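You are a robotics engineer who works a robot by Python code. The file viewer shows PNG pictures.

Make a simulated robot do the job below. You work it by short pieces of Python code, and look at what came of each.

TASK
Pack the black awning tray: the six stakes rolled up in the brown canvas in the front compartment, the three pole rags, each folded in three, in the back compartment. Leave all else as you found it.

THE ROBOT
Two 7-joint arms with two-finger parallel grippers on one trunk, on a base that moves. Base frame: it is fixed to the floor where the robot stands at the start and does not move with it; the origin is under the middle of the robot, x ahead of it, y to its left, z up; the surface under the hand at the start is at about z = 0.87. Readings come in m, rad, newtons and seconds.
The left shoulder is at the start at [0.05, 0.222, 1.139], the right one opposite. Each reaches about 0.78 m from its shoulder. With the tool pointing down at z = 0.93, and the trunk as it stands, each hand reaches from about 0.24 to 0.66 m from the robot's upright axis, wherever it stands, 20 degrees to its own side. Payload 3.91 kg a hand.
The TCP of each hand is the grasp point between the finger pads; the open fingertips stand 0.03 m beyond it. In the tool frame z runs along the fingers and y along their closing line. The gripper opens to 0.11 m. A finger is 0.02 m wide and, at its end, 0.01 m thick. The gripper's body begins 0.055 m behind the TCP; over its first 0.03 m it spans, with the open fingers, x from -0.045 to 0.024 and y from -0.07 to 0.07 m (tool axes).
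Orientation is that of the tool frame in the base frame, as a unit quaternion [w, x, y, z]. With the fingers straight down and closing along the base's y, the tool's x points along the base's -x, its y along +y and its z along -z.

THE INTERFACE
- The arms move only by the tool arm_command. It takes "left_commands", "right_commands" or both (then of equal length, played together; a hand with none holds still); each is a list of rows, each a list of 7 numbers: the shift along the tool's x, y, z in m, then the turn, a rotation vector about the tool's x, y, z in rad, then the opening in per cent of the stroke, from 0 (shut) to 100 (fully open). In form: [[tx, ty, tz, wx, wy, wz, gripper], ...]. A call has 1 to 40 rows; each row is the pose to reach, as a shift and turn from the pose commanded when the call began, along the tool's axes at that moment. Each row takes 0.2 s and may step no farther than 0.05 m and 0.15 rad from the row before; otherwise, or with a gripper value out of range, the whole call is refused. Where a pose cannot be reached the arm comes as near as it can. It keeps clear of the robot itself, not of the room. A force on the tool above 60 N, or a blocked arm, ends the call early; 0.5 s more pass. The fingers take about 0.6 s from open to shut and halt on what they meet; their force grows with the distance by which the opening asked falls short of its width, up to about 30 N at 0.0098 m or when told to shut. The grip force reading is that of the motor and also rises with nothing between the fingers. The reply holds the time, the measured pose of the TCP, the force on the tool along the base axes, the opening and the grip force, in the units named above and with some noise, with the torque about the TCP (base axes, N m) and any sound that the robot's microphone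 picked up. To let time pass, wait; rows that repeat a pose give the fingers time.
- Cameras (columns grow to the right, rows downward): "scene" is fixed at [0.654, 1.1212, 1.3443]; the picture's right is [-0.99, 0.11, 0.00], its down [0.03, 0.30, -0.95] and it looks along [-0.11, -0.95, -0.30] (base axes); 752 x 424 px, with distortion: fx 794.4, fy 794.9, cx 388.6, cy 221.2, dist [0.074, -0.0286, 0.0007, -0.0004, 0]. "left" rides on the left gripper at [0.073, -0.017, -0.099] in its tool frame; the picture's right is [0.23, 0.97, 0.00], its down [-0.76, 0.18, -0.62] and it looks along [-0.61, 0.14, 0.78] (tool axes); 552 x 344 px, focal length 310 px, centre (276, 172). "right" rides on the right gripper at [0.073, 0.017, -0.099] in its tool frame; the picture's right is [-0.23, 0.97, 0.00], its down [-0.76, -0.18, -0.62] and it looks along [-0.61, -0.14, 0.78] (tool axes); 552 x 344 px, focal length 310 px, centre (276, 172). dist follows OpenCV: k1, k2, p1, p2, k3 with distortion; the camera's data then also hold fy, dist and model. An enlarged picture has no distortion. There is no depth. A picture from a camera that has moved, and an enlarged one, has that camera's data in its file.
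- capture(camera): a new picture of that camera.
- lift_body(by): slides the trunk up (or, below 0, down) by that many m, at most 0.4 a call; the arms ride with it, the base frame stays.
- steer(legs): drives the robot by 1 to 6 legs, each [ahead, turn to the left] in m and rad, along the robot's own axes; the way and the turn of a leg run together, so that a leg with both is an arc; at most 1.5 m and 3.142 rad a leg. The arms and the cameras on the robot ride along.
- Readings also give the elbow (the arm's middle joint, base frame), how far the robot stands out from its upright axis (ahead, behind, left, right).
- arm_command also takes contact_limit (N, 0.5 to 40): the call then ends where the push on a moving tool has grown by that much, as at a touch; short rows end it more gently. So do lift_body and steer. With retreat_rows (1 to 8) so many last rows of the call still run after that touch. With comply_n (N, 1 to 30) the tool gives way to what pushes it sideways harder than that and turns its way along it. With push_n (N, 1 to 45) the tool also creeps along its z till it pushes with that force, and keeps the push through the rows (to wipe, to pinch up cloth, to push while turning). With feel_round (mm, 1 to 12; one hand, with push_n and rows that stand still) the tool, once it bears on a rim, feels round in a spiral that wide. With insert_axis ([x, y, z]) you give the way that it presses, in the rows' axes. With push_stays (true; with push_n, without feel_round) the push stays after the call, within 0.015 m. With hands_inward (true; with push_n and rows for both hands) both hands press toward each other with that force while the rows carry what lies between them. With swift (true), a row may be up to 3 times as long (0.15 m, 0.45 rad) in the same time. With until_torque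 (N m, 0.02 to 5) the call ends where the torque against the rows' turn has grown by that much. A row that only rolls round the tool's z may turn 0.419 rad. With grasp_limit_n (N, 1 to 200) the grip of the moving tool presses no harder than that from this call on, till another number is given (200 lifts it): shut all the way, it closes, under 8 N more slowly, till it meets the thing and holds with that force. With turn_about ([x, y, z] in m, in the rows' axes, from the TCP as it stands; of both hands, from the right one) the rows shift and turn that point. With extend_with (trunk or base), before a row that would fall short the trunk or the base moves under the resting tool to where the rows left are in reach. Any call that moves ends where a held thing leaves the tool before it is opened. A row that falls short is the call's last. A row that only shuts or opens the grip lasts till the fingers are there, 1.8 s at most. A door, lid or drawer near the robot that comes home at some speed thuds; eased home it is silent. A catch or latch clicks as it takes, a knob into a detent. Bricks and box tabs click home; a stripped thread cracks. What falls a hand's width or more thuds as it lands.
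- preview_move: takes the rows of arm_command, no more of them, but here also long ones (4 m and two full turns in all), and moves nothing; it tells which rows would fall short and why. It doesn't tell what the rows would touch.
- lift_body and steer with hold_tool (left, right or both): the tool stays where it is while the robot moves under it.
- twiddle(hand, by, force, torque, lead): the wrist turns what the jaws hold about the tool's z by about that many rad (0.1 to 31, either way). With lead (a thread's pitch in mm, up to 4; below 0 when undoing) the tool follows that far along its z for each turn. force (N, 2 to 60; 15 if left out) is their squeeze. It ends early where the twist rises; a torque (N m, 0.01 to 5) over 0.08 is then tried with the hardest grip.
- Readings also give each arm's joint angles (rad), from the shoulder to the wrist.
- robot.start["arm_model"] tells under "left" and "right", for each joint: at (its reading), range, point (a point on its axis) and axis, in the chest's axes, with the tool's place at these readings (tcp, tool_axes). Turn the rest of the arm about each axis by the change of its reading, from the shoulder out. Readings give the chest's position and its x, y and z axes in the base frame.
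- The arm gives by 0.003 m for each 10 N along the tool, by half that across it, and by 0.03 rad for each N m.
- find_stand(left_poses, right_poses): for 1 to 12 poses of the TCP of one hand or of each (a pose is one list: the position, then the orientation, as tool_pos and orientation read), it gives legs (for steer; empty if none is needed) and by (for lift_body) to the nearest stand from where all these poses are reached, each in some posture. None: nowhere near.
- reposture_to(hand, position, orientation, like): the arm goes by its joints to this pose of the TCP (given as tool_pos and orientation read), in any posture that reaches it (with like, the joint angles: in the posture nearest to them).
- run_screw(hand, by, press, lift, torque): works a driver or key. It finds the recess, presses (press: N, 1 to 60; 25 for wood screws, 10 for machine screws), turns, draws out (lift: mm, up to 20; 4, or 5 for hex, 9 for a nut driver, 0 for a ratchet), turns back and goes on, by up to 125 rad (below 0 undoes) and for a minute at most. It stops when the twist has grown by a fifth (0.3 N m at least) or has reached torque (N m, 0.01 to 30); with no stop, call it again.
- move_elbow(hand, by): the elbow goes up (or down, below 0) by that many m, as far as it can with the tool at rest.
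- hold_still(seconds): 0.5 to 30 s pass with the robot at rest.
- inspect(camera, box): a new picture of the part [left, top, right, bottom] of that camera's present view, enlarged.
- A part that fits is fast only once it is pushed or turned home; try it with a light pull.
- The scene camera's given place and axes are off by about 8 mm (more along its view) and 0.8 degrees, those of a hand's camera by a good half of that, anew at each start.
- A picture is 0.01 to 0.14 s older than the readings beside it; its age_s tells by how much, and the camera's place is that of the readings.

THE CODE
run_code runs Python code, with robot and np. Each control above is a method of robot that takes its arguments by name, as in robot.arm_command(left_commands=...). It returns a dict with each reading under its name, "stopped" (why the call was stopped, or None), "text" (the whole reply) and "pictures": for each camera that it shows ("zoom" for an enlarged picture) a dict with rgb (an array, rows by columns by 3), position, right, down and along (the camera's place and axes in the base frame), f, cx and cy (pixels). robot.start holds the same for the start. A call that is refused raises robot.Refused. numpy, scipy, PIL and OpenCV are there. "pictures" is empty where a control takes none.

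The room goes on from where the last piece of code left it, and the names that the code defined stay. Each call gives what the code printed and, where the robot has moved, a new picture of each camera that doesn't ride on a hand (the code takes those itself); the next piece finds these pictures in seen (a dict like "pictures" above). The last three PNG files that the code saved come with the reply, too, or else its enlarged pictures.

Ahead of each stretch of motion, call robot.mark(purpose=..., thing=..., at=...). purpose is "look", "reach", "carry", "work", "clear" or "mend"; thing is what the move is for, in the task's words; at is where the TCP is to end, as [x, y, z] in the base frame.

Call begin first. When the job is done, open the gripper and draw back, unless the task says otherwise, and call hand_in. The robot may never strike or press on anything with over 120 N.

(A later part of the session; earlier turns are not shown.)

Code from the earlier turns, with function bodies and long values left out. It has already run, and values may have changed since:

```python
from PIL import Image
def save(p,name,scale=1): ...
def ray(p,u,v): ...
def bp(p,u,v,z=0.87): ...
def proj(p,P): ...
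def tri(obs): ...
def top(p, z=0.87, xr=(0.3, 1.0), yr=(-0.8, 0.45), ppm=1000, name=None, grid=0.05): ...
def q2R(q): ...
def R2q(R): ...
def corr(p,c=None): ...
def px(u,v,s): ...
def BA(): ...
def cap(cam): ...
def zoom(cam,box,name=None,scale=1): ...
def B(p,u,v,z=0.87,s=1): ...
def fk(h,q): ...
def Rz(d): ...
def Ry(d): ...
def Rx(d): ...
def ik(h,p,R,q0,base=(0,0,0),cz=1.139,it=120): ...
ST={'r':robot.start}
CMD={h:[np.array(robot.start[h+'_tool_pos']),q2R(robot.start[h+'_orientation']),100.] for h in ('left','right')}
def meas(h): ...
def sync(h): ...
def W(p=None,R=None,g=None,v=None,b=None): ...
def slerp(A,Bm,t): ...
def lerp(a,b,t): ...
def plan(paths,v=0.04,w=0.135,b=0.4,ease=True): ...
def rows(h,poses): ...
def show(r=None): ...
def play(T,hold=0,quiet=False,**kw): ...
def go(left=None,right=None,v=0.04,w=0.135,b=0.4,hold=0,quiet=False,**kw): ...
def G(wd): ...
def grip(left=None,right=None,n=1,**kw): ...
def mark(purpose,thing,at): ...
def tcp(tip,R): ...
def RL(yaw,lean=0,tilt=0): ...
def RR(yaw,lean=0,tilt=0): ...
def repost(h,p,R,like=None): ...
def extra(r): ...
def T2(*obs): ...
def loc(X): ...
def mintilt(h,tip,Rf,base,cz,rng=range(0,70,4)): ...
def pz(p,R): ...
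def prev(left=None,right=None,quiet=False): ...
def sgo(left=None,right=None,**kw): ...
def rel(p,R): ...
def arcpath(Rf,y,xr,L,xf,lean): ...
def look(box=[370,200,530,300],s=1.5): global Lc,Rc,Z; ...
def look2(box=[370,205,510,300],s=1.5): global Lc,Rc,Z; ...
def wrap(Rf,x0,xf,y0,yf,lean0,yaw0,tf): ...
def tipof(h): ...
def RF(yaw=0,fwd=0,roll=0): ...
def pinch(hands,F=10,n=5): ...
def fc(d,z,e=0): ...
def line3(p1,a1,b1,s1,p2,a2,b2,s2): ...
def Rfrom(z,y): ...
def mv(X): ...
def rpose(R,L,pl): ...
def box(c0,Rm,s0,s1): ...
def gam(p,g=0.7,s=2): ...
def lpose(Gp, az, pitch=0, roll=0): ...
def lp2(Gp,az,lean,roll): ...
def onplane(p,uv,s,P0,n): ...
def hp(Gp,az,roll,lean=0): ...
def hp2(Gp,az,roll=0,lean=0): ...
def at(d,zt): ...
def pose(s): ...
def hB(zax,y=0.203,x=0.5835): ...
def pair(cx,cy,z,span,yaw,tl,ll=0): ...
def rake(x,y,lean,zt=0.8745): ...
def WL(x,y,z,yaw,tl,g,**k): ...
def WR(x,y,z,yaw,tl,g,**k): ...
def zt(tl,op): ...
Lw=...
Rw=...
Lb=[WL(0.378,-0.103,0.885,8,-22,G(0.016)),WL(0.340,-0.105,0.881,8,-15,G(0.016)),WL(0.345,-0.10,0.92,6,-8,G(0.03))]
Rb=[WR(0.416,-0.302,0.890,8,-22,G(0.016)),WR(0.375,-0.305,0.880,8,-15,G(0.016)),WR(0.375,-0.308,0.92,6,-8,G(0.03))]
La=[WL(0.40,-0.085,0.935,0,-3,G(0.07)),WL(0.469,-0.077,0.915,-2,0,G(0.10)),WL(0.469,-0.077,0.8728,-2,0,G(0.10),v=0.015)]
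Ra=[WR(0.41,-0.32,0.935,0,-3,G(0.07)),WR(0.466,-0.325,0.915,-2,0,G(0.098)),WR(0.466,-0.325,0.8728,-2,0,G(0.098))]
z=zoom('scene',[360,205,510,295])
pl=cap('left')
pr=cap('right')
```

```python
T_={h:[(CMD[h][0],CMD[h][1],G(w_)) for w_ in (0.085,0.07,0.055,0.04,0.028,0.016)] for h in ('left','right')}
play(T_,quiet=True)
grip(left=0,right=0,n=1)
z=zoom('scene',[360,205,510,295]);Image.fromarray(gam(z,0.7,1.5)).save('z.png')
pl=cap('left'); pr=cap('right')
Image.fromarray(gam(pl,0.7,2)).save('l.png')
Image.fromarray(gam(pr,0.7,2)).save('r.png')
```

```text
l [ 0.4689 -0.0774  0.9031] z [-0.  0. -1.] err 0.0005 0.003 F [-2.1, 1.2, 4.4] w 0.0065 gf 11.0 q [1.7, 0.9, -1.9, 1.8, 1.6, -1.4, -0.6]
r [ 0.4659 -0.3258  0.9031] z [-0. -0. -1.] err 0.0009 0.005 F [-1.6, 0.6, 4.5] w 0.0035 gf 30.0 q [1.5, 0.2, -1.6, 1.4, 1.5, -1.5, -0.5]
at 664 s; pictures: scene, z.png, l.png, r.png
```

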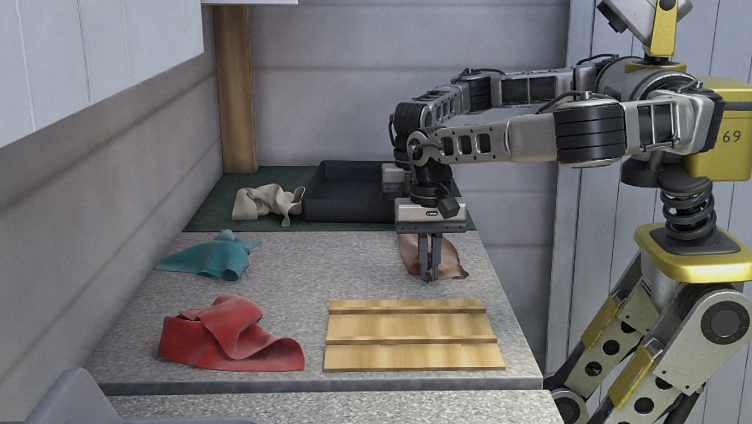

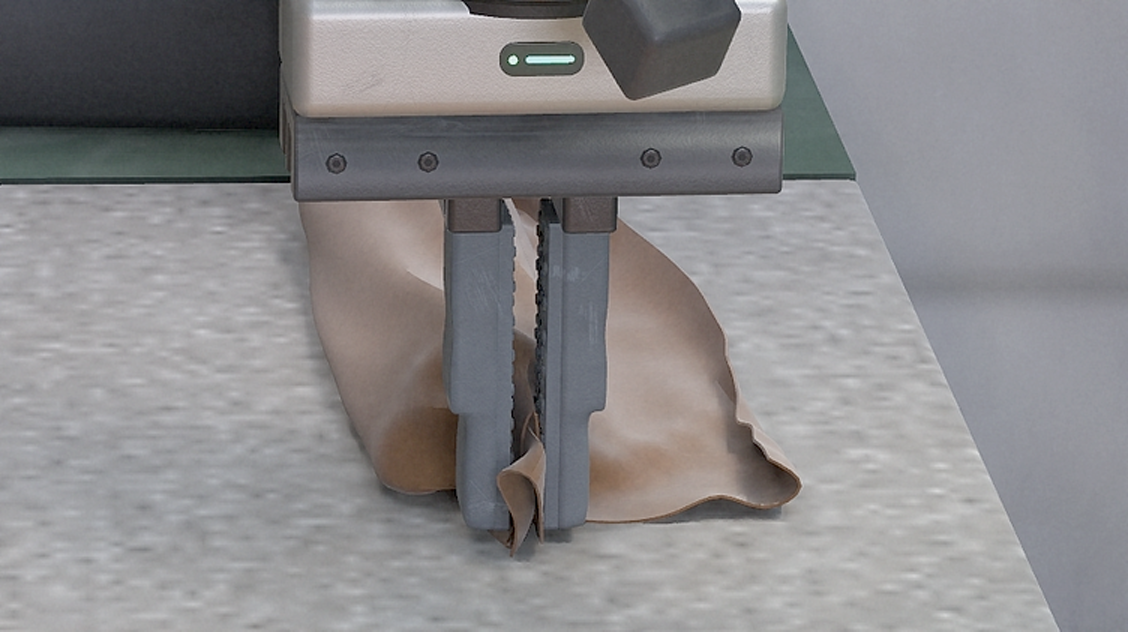

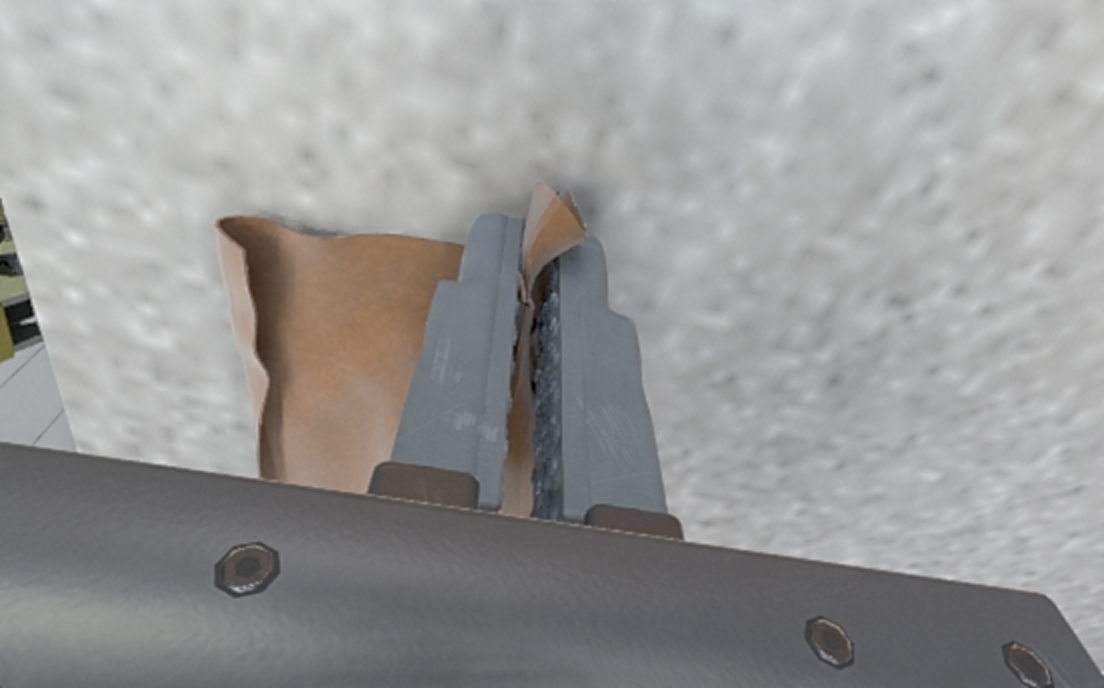

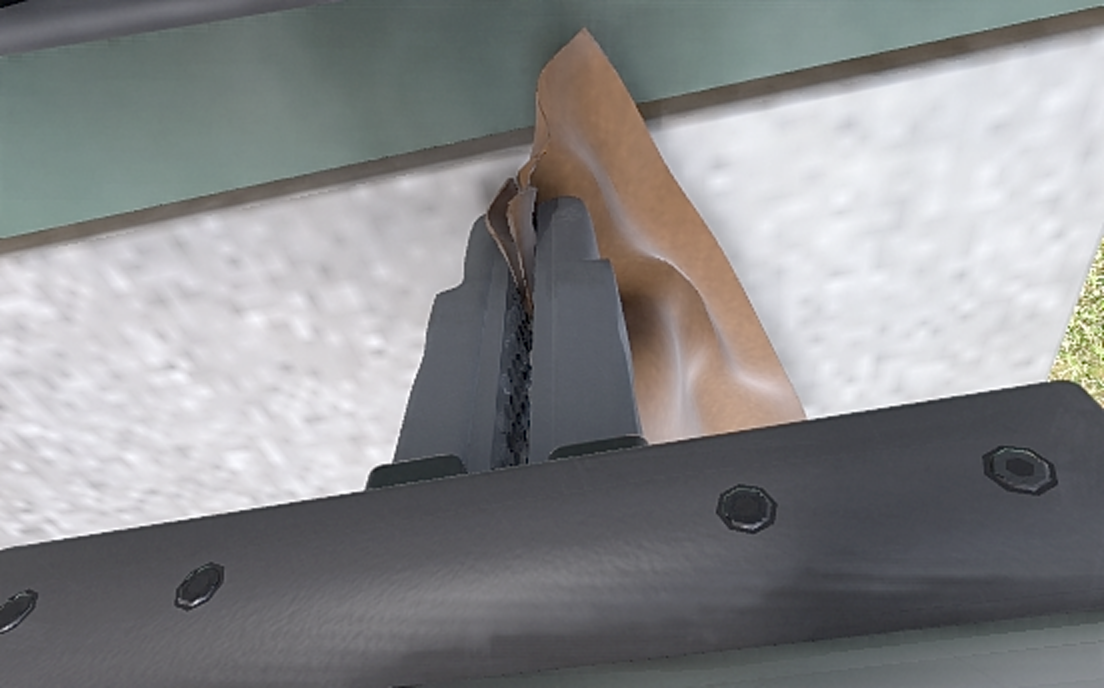

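```python
grip(left=0,n=2,grasp_limit_n=28)
pl0,Rl0,_=CMD['left']; pr0,Rr0,_=CMD['right']
up=np.array([0,0,0.03])
mark('carry','canvas roll: to the front compartment',pl0+up)
go(left=[W(pl0+up,Rl0,0)],right=[W(pr0+up,Rr0,0)],v=0.007,hold=1)
z=zoom('scene',[360,205,510,295]);Image.fromarray(gam(z,0.7,1.5)).save('z.png')
pl=cap('left'); pr=cap('right')
Image.fromarray(gam(pl,0.7,2)).save('l.png')
Image.fromarray(gam(pr,0.7,2)).save('r.png')
```

```text
l [ 0.4689 -0.0774  0.9031] z [-0.  0. -1.] err 0.0005 0.003 F [-2.0, 1.2, 4.3] w 0.0065 gf 10.9 q [1.7, 0.9, -1.9, 1.8, 1.6, -1.4, -0.6]
r [ 0.4659 -0.3258  0.9031] z [-0. -0. -1.] err 0.0009 0.005 F [-1.3, 0.6, 4.4] w 0.0035 gf 29.5 q [1.5, 0.2, -1.6, 1.4, 1.5, -1.5, -0.5]
l [ 0.4686 -0.0774  0.9322] z [-0.  0. -1.] err 0.0008 0.005 F [-2.1, 0.4, -1.6] w 0.0045 gf 29.6 q [1.7, 0.9, -1.8, 1.8, 1.6, -1.4, -0.6]
r [ 0.4666 -0.3259  0.9324] z [-0.   -0.01 -1.  ] err 0.0012 0.006 F [-0.7, -0.2, -1.8] w 0.0035 gf 29.8 q [1.5, 0.2, -1.5, 1.4, 1.5, -1.6, -0.5]
at 670 s; pictures: scene, z.png, l.png, r.png
```

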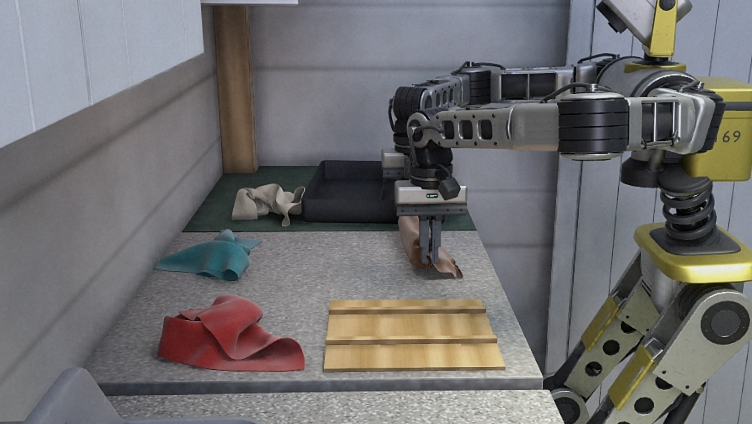

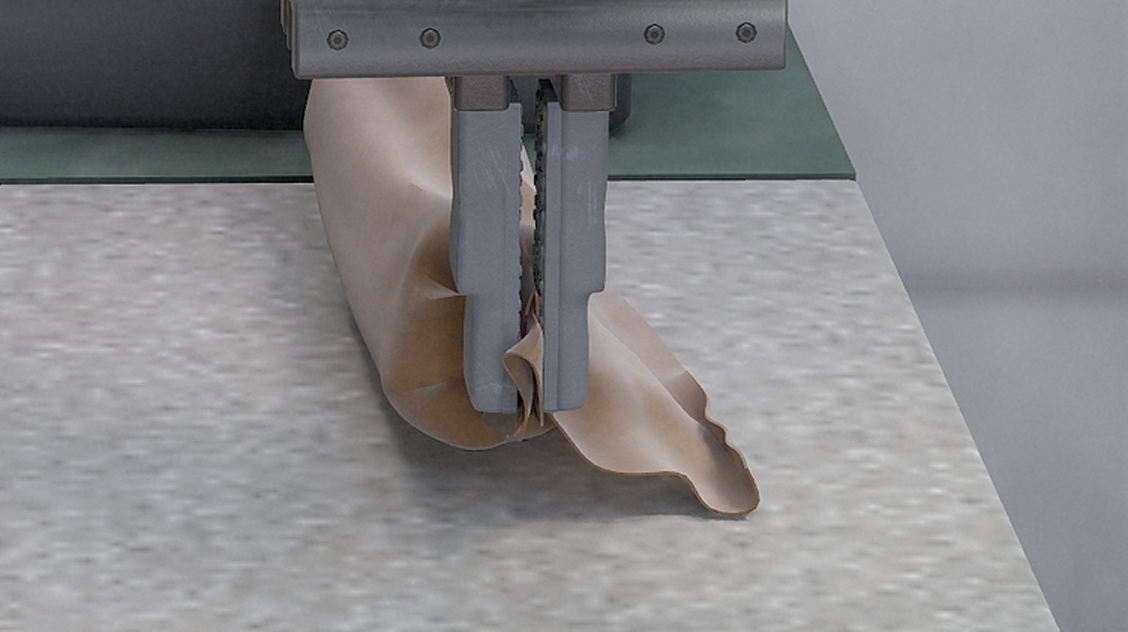

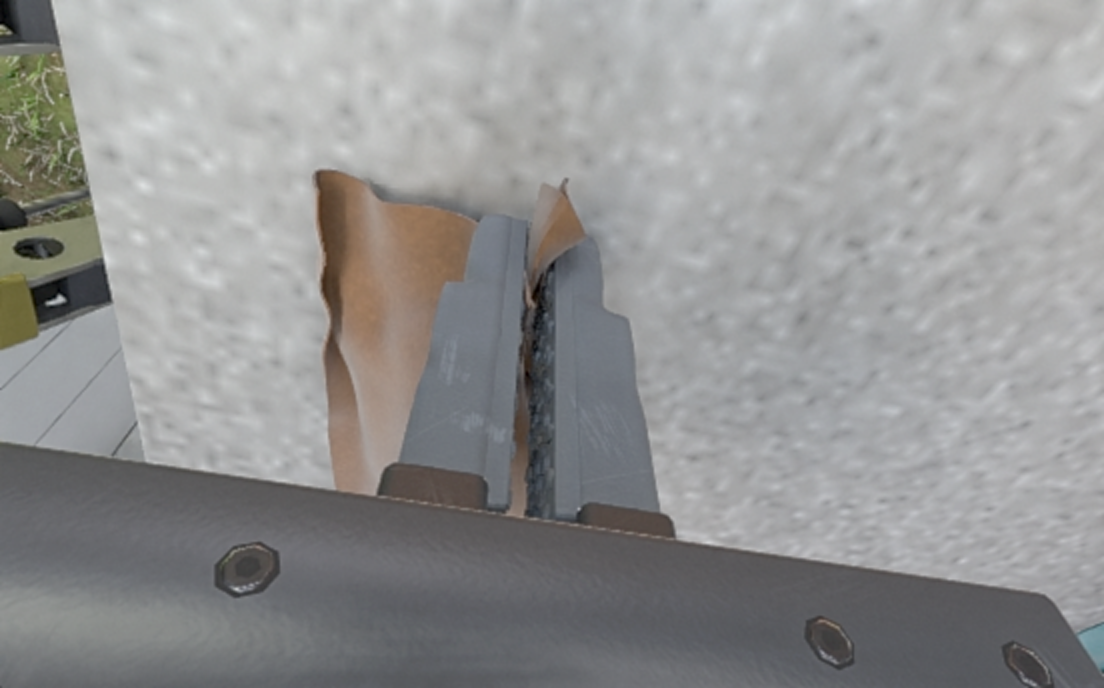

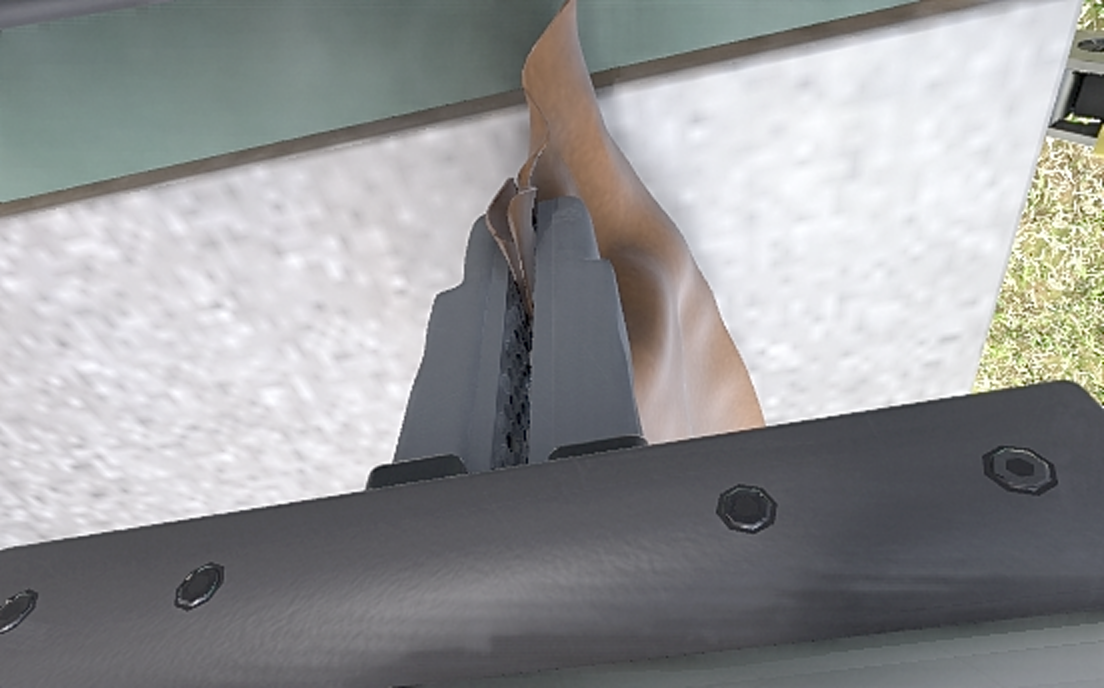

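```python
TYa=-6.7; te=np.array([-np.sin(np.radians(TYa)),np.cos(np.radians(TYa)),0]); tn=np.array([te[1],-te[0],0])
FC=np.array([0.4355,-0.550,0]); SP=0.2485
def rollpose(c,z,yaw,tlL,tlR,leanR=0,v=None,g=0,zR=None):
    e=np.array([-np.sin(np.radians(yaw)),np.cos(np.radians(yaw)),0])
    a=c+e*SP/2; b=c-e*SP/2
    return WL(a[0],a[1],z,yaw-1,tlL,g,v=v),WR(b[0],b[1],z if zR is None else zR,yaw-1,tlR,g,lean=leanR,v=v)
c0=np.array([0.4675,-0.201,0])
P_=[rollpose(c0,0.985,-1,-2,0),rollpose(np.array([0.466,-0.38,0]),0.998,-4,-10,0,-5),rollpose(FC+0.028*tn,0.992,TYa,-20,-3,-12),rollpose(FC+0.026*tn,0.948,TYa,-24,-5,-12)]
fin=[rollpose(FC+0.022*tn,0.925,TYa,-25,-5,-12),rollpose(FC-0.018*tn,0.885,TYa,-20,-5,-12)]
if prev([a for a,b in P_+fin],[b for a,b in P_+fin],True):
    mark('carry','canvas roll: to the front compartment',fin[-1][0]['p'])
    go([a for a,b in P_],[b for a,b in P_],v=0.025,b=0.35)
    print(ST['r']['right_elbow'],ST['r']['left_elbow'])
z=zoom('scene',[350,150,490,250]);Image.fromarray(gam(z,0.7,1.5)).save('z.png')
pl=cap('left'); pr=cap('right')
Image.fromarray(gam(pl,0.7,2)).save('l.png')
Image.fromarray(gam(pr,0.7,2)).save('r.png')
```

```text
l [ 0.463  -0.4284  0.9749] z [ 0.4  -0.06 -0.91] err 0.0010 0.005 F [0.1, -0.8, 1.3] w 0.0045 gf 29.8 q [1.8, -0.1, -1.8, 1.3, 1.5, -1.3, -0.1]
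r [ 0.4438 -0.671   0.9768] z [ 0.06 -0.22 -0.97] err 0.0018 0.003 F [-0.6, -1.1, 1.9] w 0.0035 gf 30.0 q [1.6, 1.0, -1.5, 1.6, 1.4, -1.7, -1.0]
[0.17, -0.746, 1.144] [0.352, -0.136, 1.201]
at 680 s; pictures: scene, z.png, l.png, r.png
```

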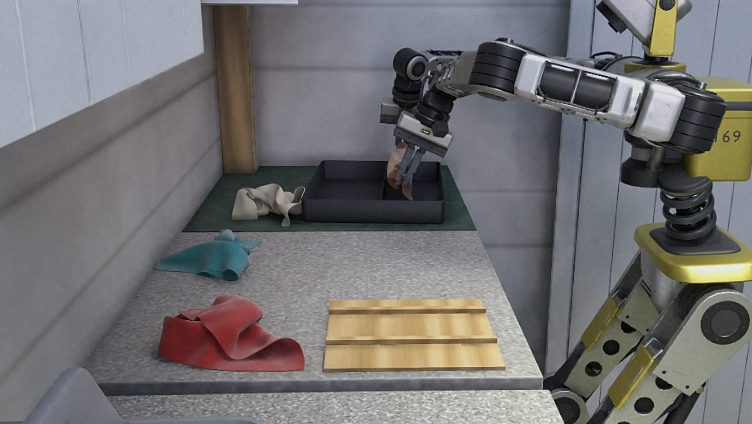

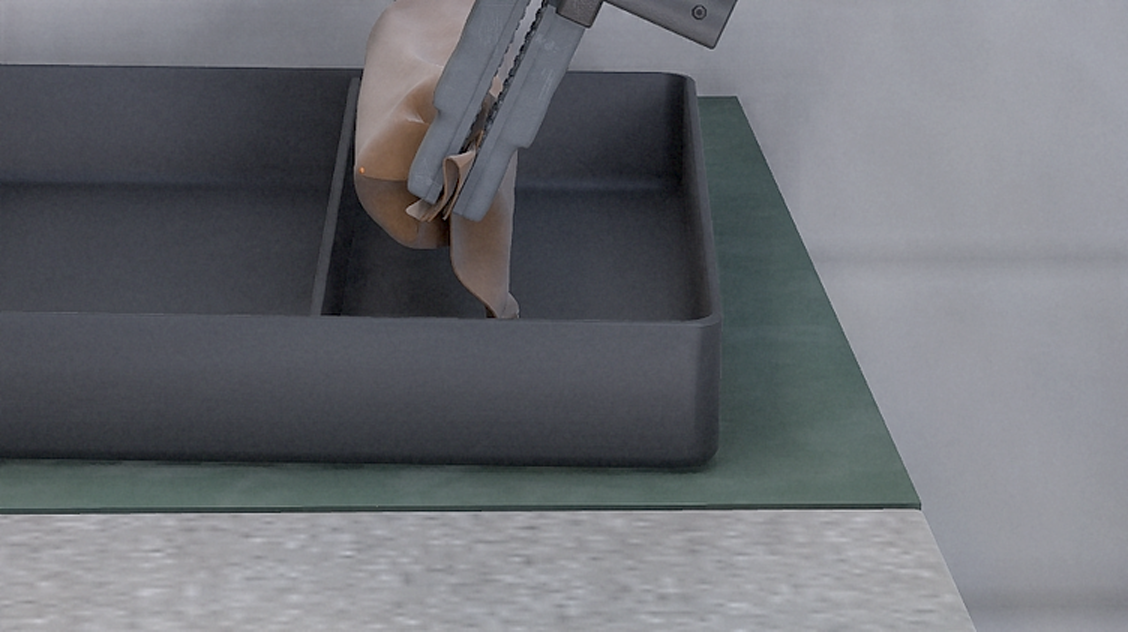

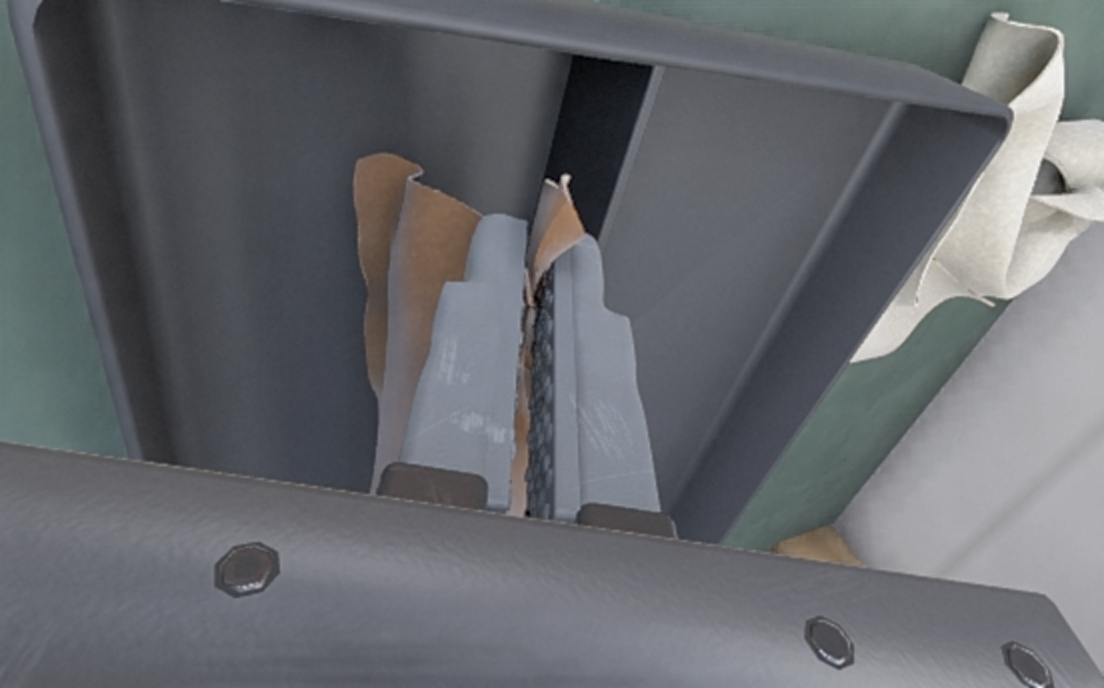

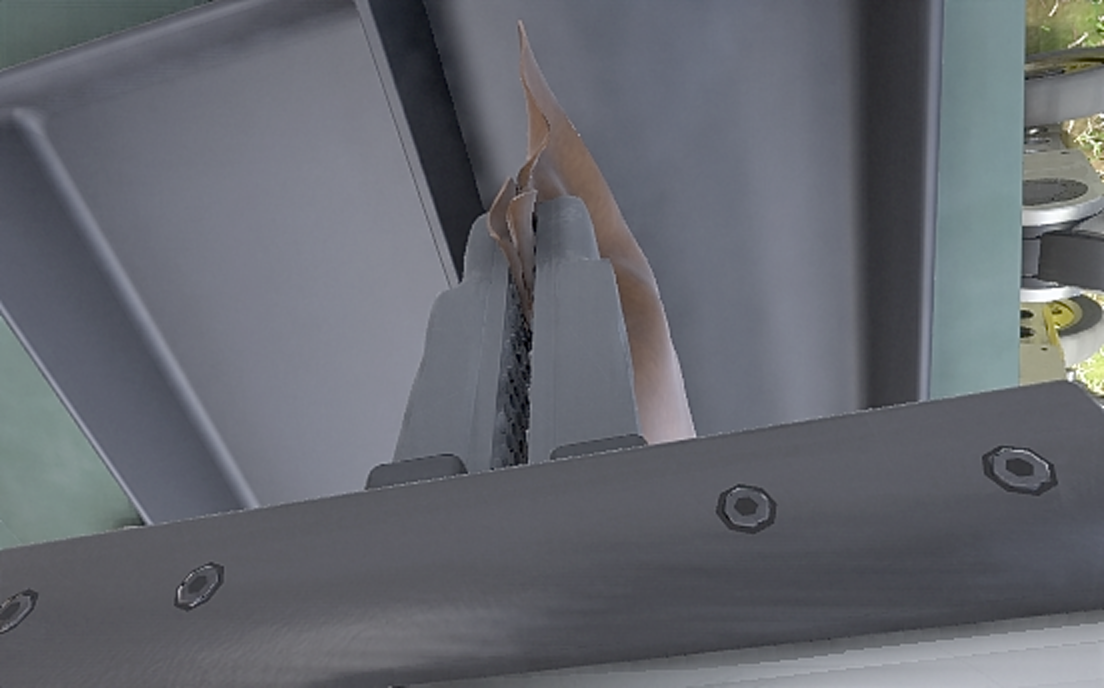

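```python
P_=[rollpose(FC+0.027*tn,0.917,TYa,-28,-8,-12,zR=0.900),rollpose(FC+0.0*tn,0.907,TYa,-24,-6,-12,zR=0.893,v=0.012),rollpose(FC-0.023*tn,0.893,TYa,-16,-3,-12,zR=0.886,v=0.012)]
sgo([a for a,b in P_],[b for a,b in P_],v=0.016,b=0.2)
print(ST['r']['right_elbow'])
z=zoom('scene',[360,160,470,230]);Image.fromarray(gam(z,0.6,1.5)).save('z.png')
pl=cap('left'); pr=cap('right')
Image.fromarray(gam(pl,0.6,2)).save('l.png')
Image.fromarray(gam(pr,0.6,2)).save('r.png')
```

```text
l [ 0.4183 -0.4228  0.9218] z [ 0.28 -0.04 -0.96] err 0.0007 0.005 F [1.2, 0.9, 1.2] w 0.0045 gf 30.3 q [1.7, -0.1, -1.8, 1.4, 1.5, -1.3, -0.0]
r [ 0.397  -0.6647  0.9162] z [ 0.02 -0.21 -0.98] err 0.0011 0.003 F [1.4, -0.2, 2.5] w 0.0035 gf 30.0 q [1.5, 1.1, -1.6, 1.8, 1.3, -1.6, -0.9]
[0.14, -0.761, 1.126]
at 683 s; pictures: scene, z.png, l.png, r.png
```

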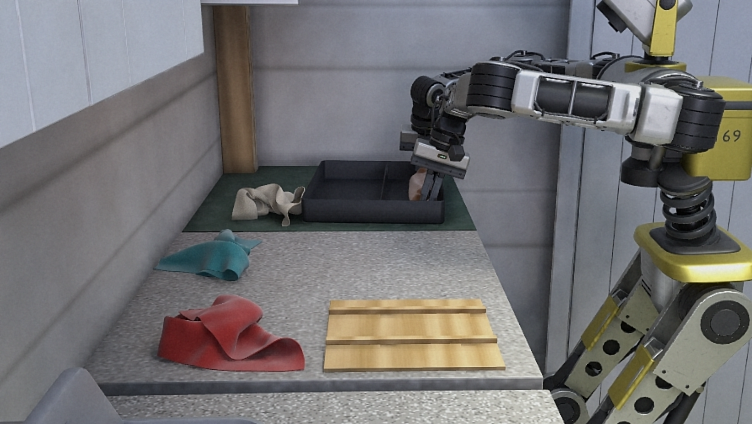

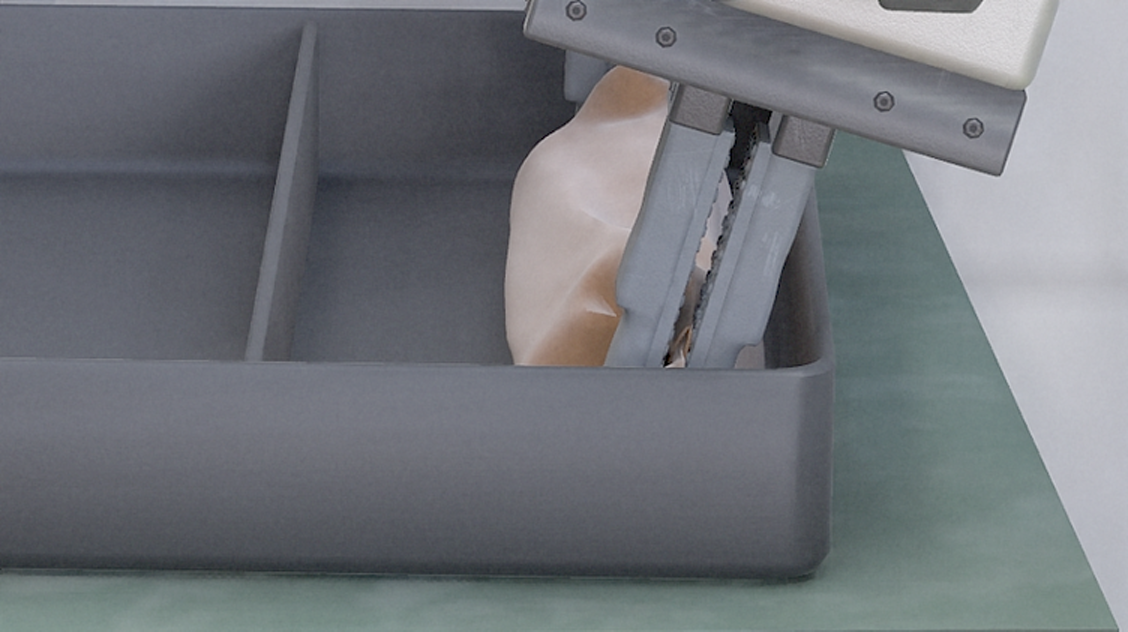

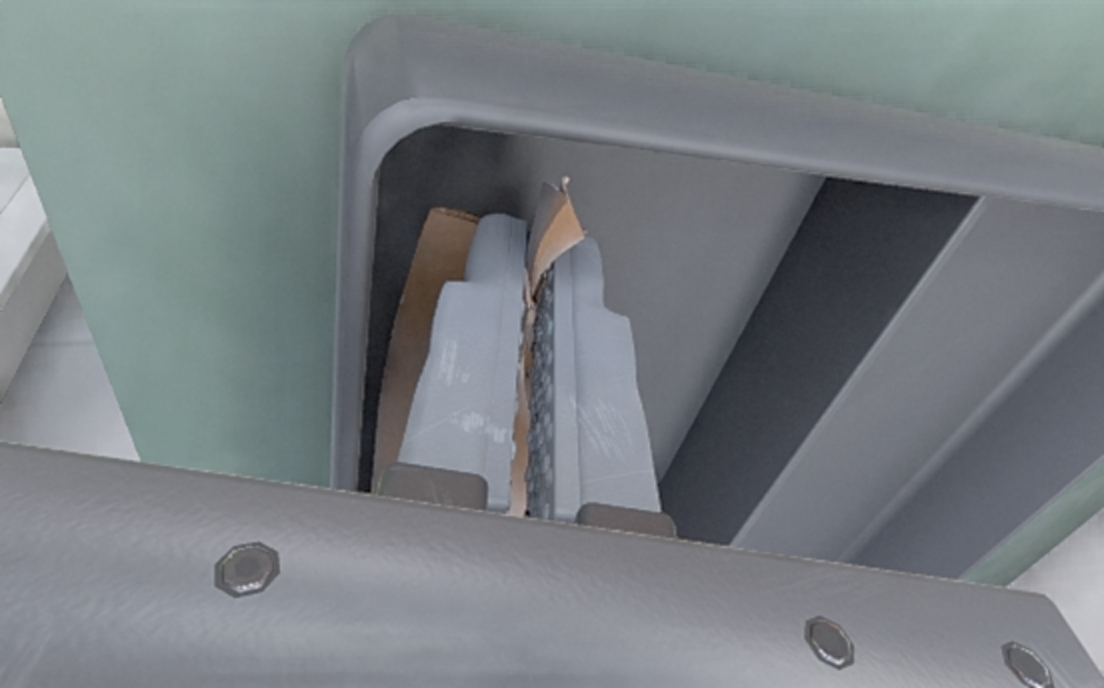

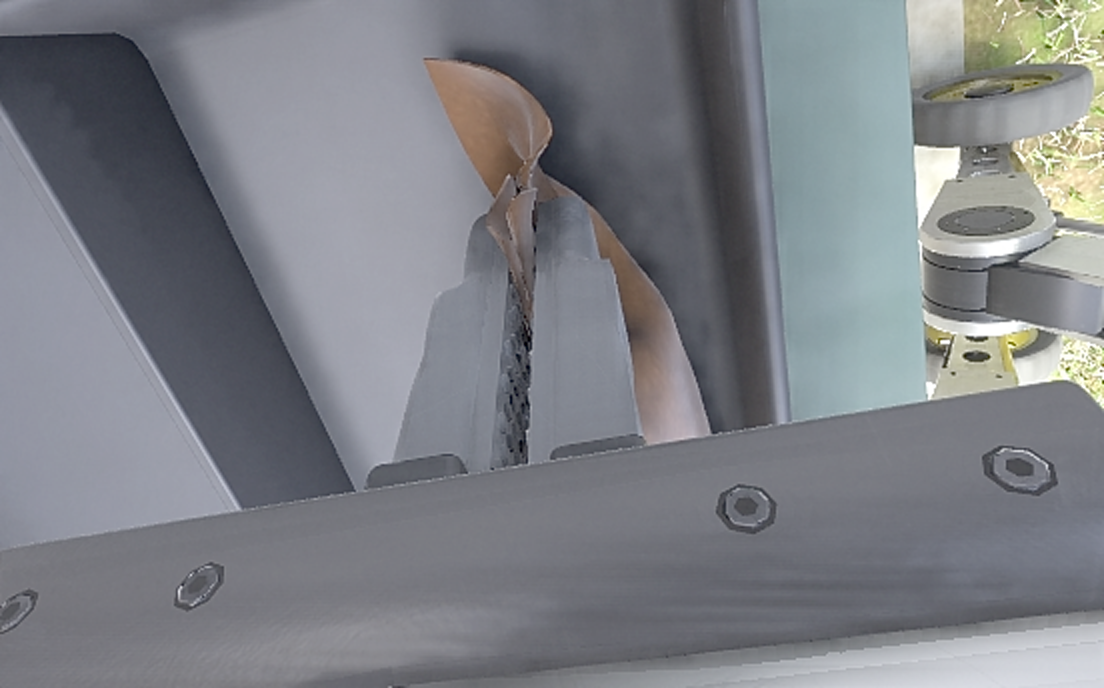

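```python
zl=zoom('left',[170,80,310,168]); Image.fromarray(gam(zl,0.55,2)).save('l.png')
```

```text
at 683 s; pictures: l.png
```

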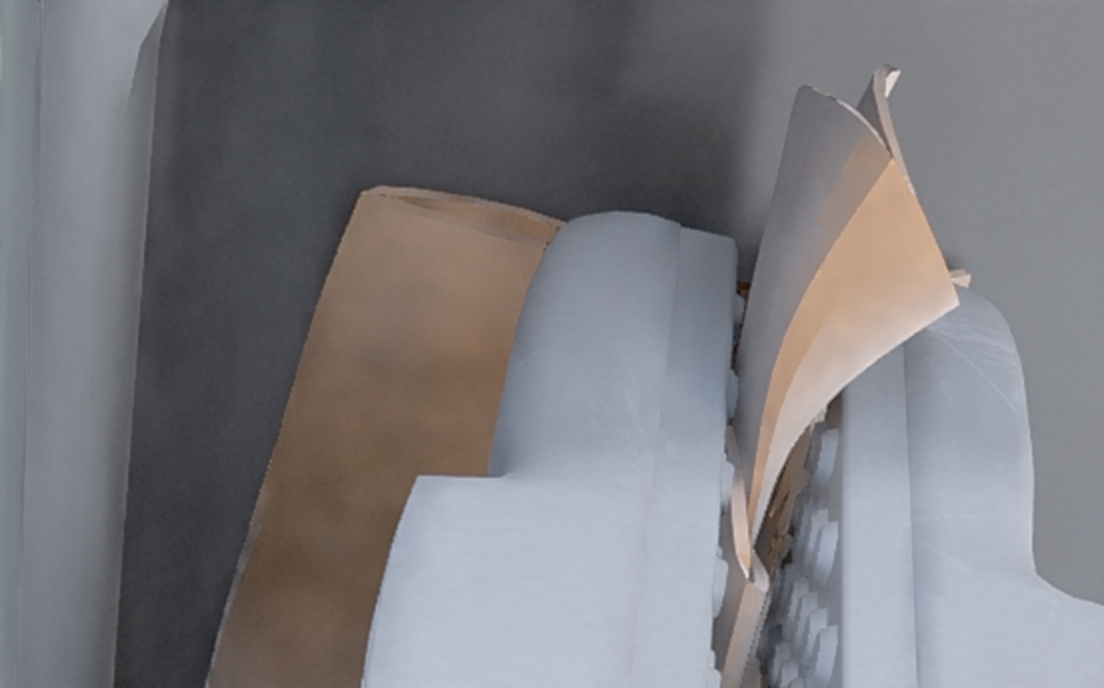

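```python
P1=[rollpose(FC-0.023*tn,0.884,TYa,-10,-2,-12,zR=0.882)]
sgo([a for a,b in P1],[b for a,b in P1],v=0.008,hold=1)
P2=[rollpose(FC-0.022*tn,0.885,TYa,-8,-2,-12,zR=0.883,g=G(0.02)),rollpose(FC-0.018*tn,0.93,TYa,-6,-2,-12,g=G(0.024)),rollpose(FC+0.01*tn,0.985,TYa,-6,0,-8,g=G(0.03))]
mark('clear','canvas roll',P2[-1][0]['p'])
sgo([a for a,b in P2],[b for a,b in P2],v=0.02,b=0.25)
z=zoom('scene',[350,150,470,230]);Image.fromarray(gam(z,0.6,1.5)).save('z.png')
pl=cap('left'); pr=cap('right')
Image.fromarray(gam(pl,0.6,2)).save('l.png')
Image.fromarray(gam(pr,0.6,2)).save('r.png')
```

```text
l [ 0.4213 -0.4229  0.9136] z [ 0.17 -0.03 -0.98] err 0.0008 0.004 F [0.2, 1.0, 2.4] w 0.0045 gf 30.1 q [1.7, -0.1, -1.8, 1.3, 1.5, -1.3, -0.1]
r [ 0.3971 -0.6648  0.9124] z [ 0.01 -0.21 -0.98] err 0.0014 0.004 F [0.6, -0.8, 5.0] w 0.0035 gf 30.0 q [1.5, 1.1, -1.6, 1.8, 1.3, -1.6, -0.9]
l [ 0.4566 -0.427   1.0149] z [ 0.1  -0.02 -0.99] err 0.0004 0.003 F [-1.5, 1.5, -2.0] w 0.0295 gf 0.2 q [1.8, -0.2, -1.7, 1.0, 1.7, -1.5, -0.4]
r [ 0.4302 -0.6706  1.0157] z [-0.02 -0.14 -0.99] err 0.0016 0.005 F [-2.0, -0.9, -1.8] w 0.0295 gf 0.1 q [1.7, 1.0, -1.5, 1.6, 1.5, -1.8, -1.0]
at 686 s; pictures: scene, z.png, l.png, r.png
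```

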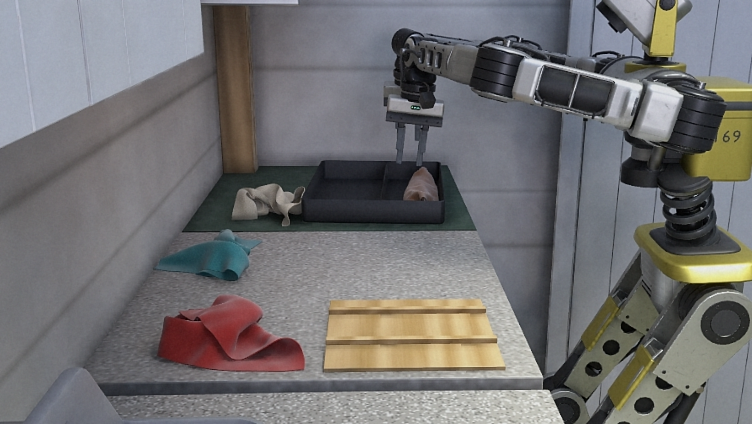

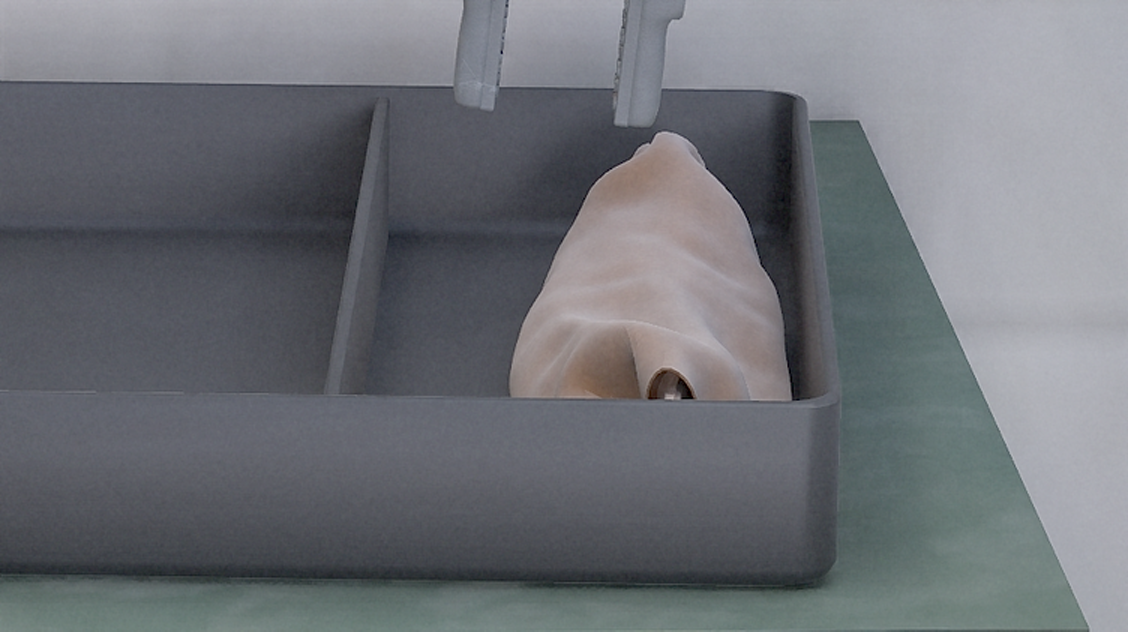

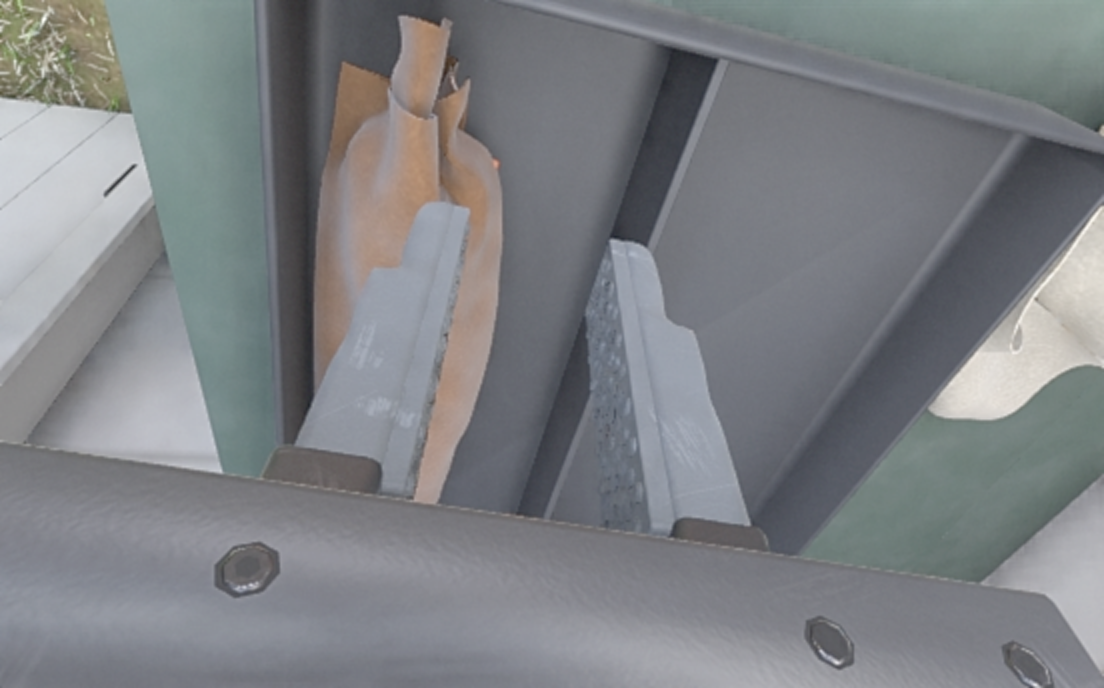

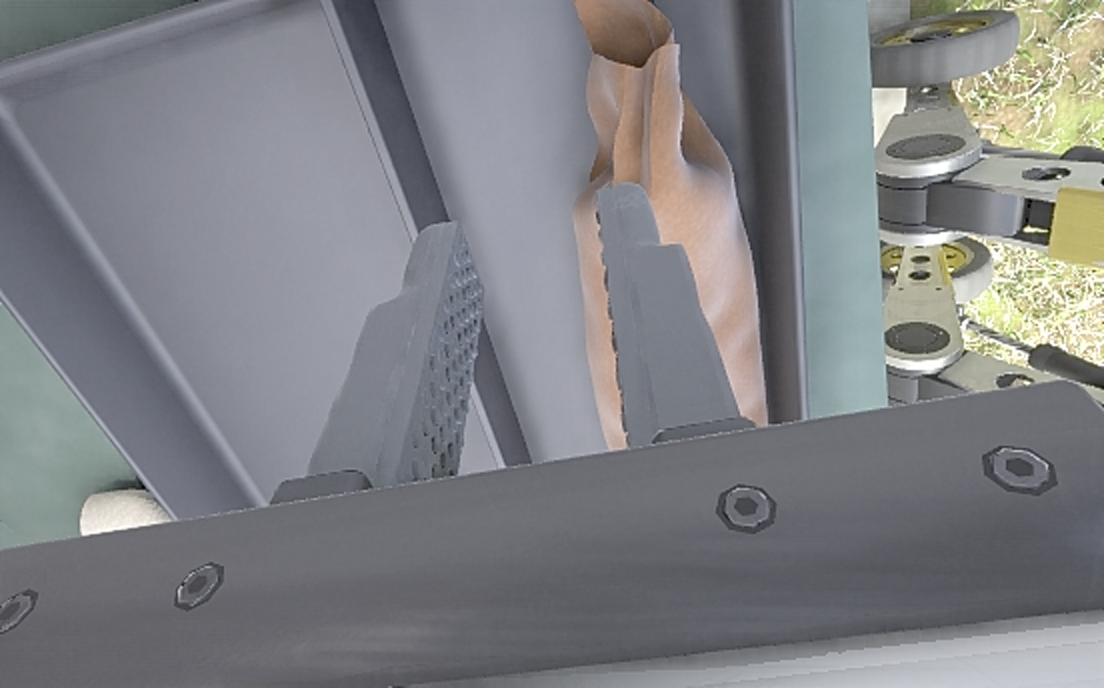

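```python
zw=zoom('scene',[222,172,322,232]);Image.fromarray(gam(zw,0.8,1.5)).save('zw.png')
zt_=zoom('scene',[148,220,272,290]);Image.fromarray(gam(zt_,0.8,1.5)).save('zt.png')
zr=zoom('scene',[150,285,315,380]);Image.fromarray(gam(zr,0.7,1.5)).save('zr.png')
```

```text
at 686 s; pictures: zw.png, zt.png, zr.png
```

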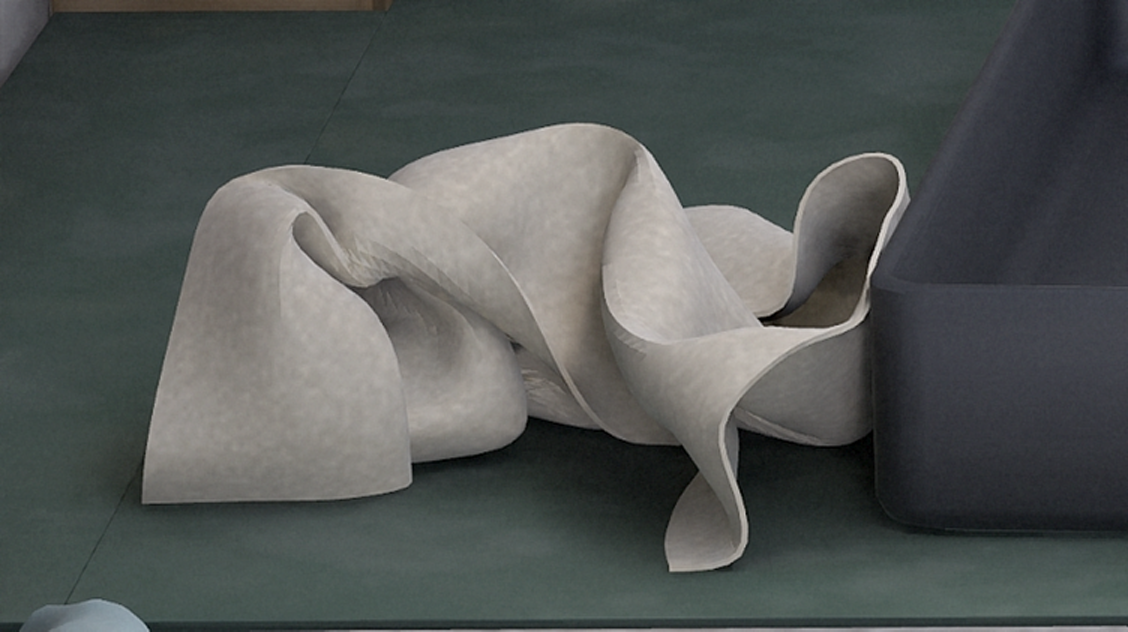

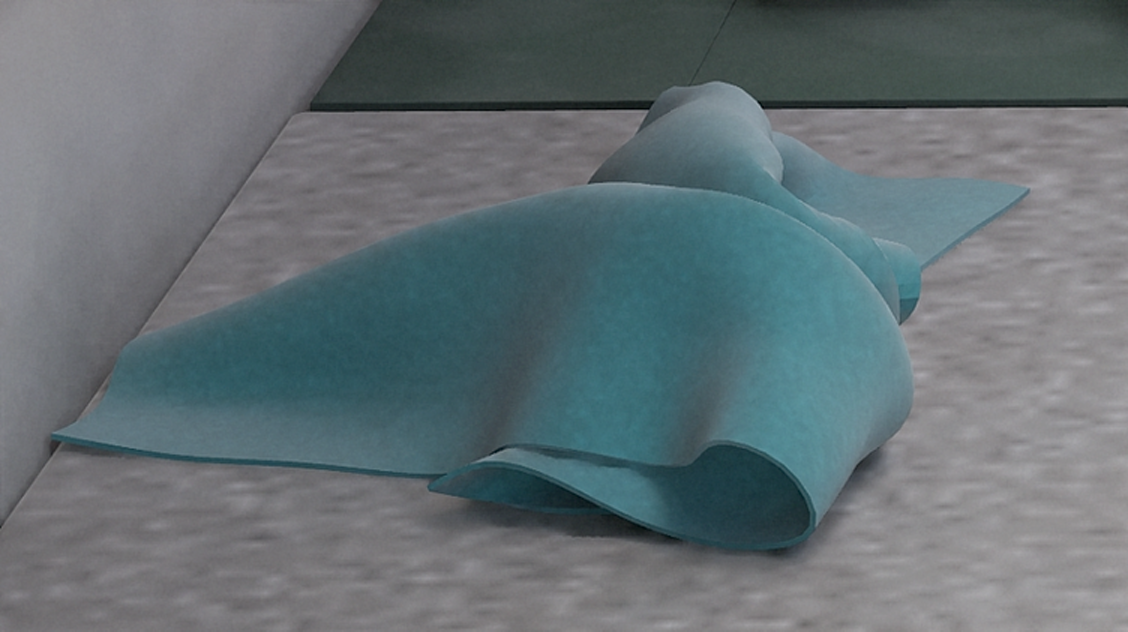

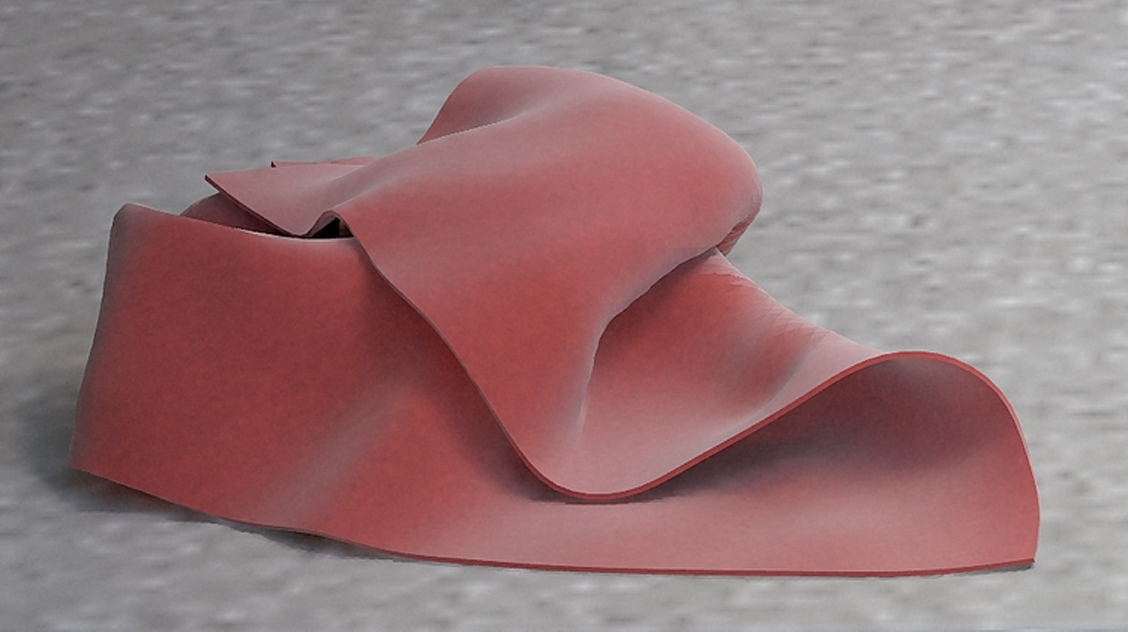

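```python
print(B(zw,668,572,0.873,1.5),B(zw,745,555,0.876,1.5),B(zw,143,503,0.873,1.5),B(zw,410,485,0.873,1.5))
print(B(zt_,1030,190,0.872,1.5),B(zt_,52,437,0.876,1.5),B(zt_,430,487,0.876,1.5),B(zr,1035,565,0.872,1.5))
def RT(az,tilt,roll=0):
    # fingers point down and out towards heading az by tilt; jaws close level, camera on the upper side; roll about the fingers
    return Rz(az)@Ry(-tilt)@np.array([[1,0,0],[0,-1,0],[0,0,-1.]])@Rz(roll)
print(RT(0,35).round(2))
def WT(p,R,g,**k): return W(tcp(np.array(p,float),R),R,g,**k)
Rw=RT(8,33)
Rr=[WT([0.50,-0.55,1.0],RR(25,0,-12),G(0.03)),WT([0.675,-0.385,0.945],Rw,G(0.04))]
Lr=[WL(0.47,-0.25,1.0,-7,-5,G(0.03)),WL(0.48,-0.08,1.0,-7,-5,G(0.03))]
prev(Lr,Rr)
```

```text
[ 0.7134 -0.3767  0.873 ] [ 0.6991 -0.3765  0.876 ] [ 0.8142 -0.4291  0.873 ] [ 0.7643 -0.4365  0.873 ]
[ 0.7471 -0.2935  0.872 ] [ 0.9179 -0.1542  0.876 ] [ 0.8454 -0.122   0.876 ] [0.6688 0.2166 0.872 ]
[[ 0.82  0.    0.57]
 [ 0.   -1.    0.  ]
 [ 0.57  0.   -0.82]]
every row is in reach
at 686 s; pictures: scene
```

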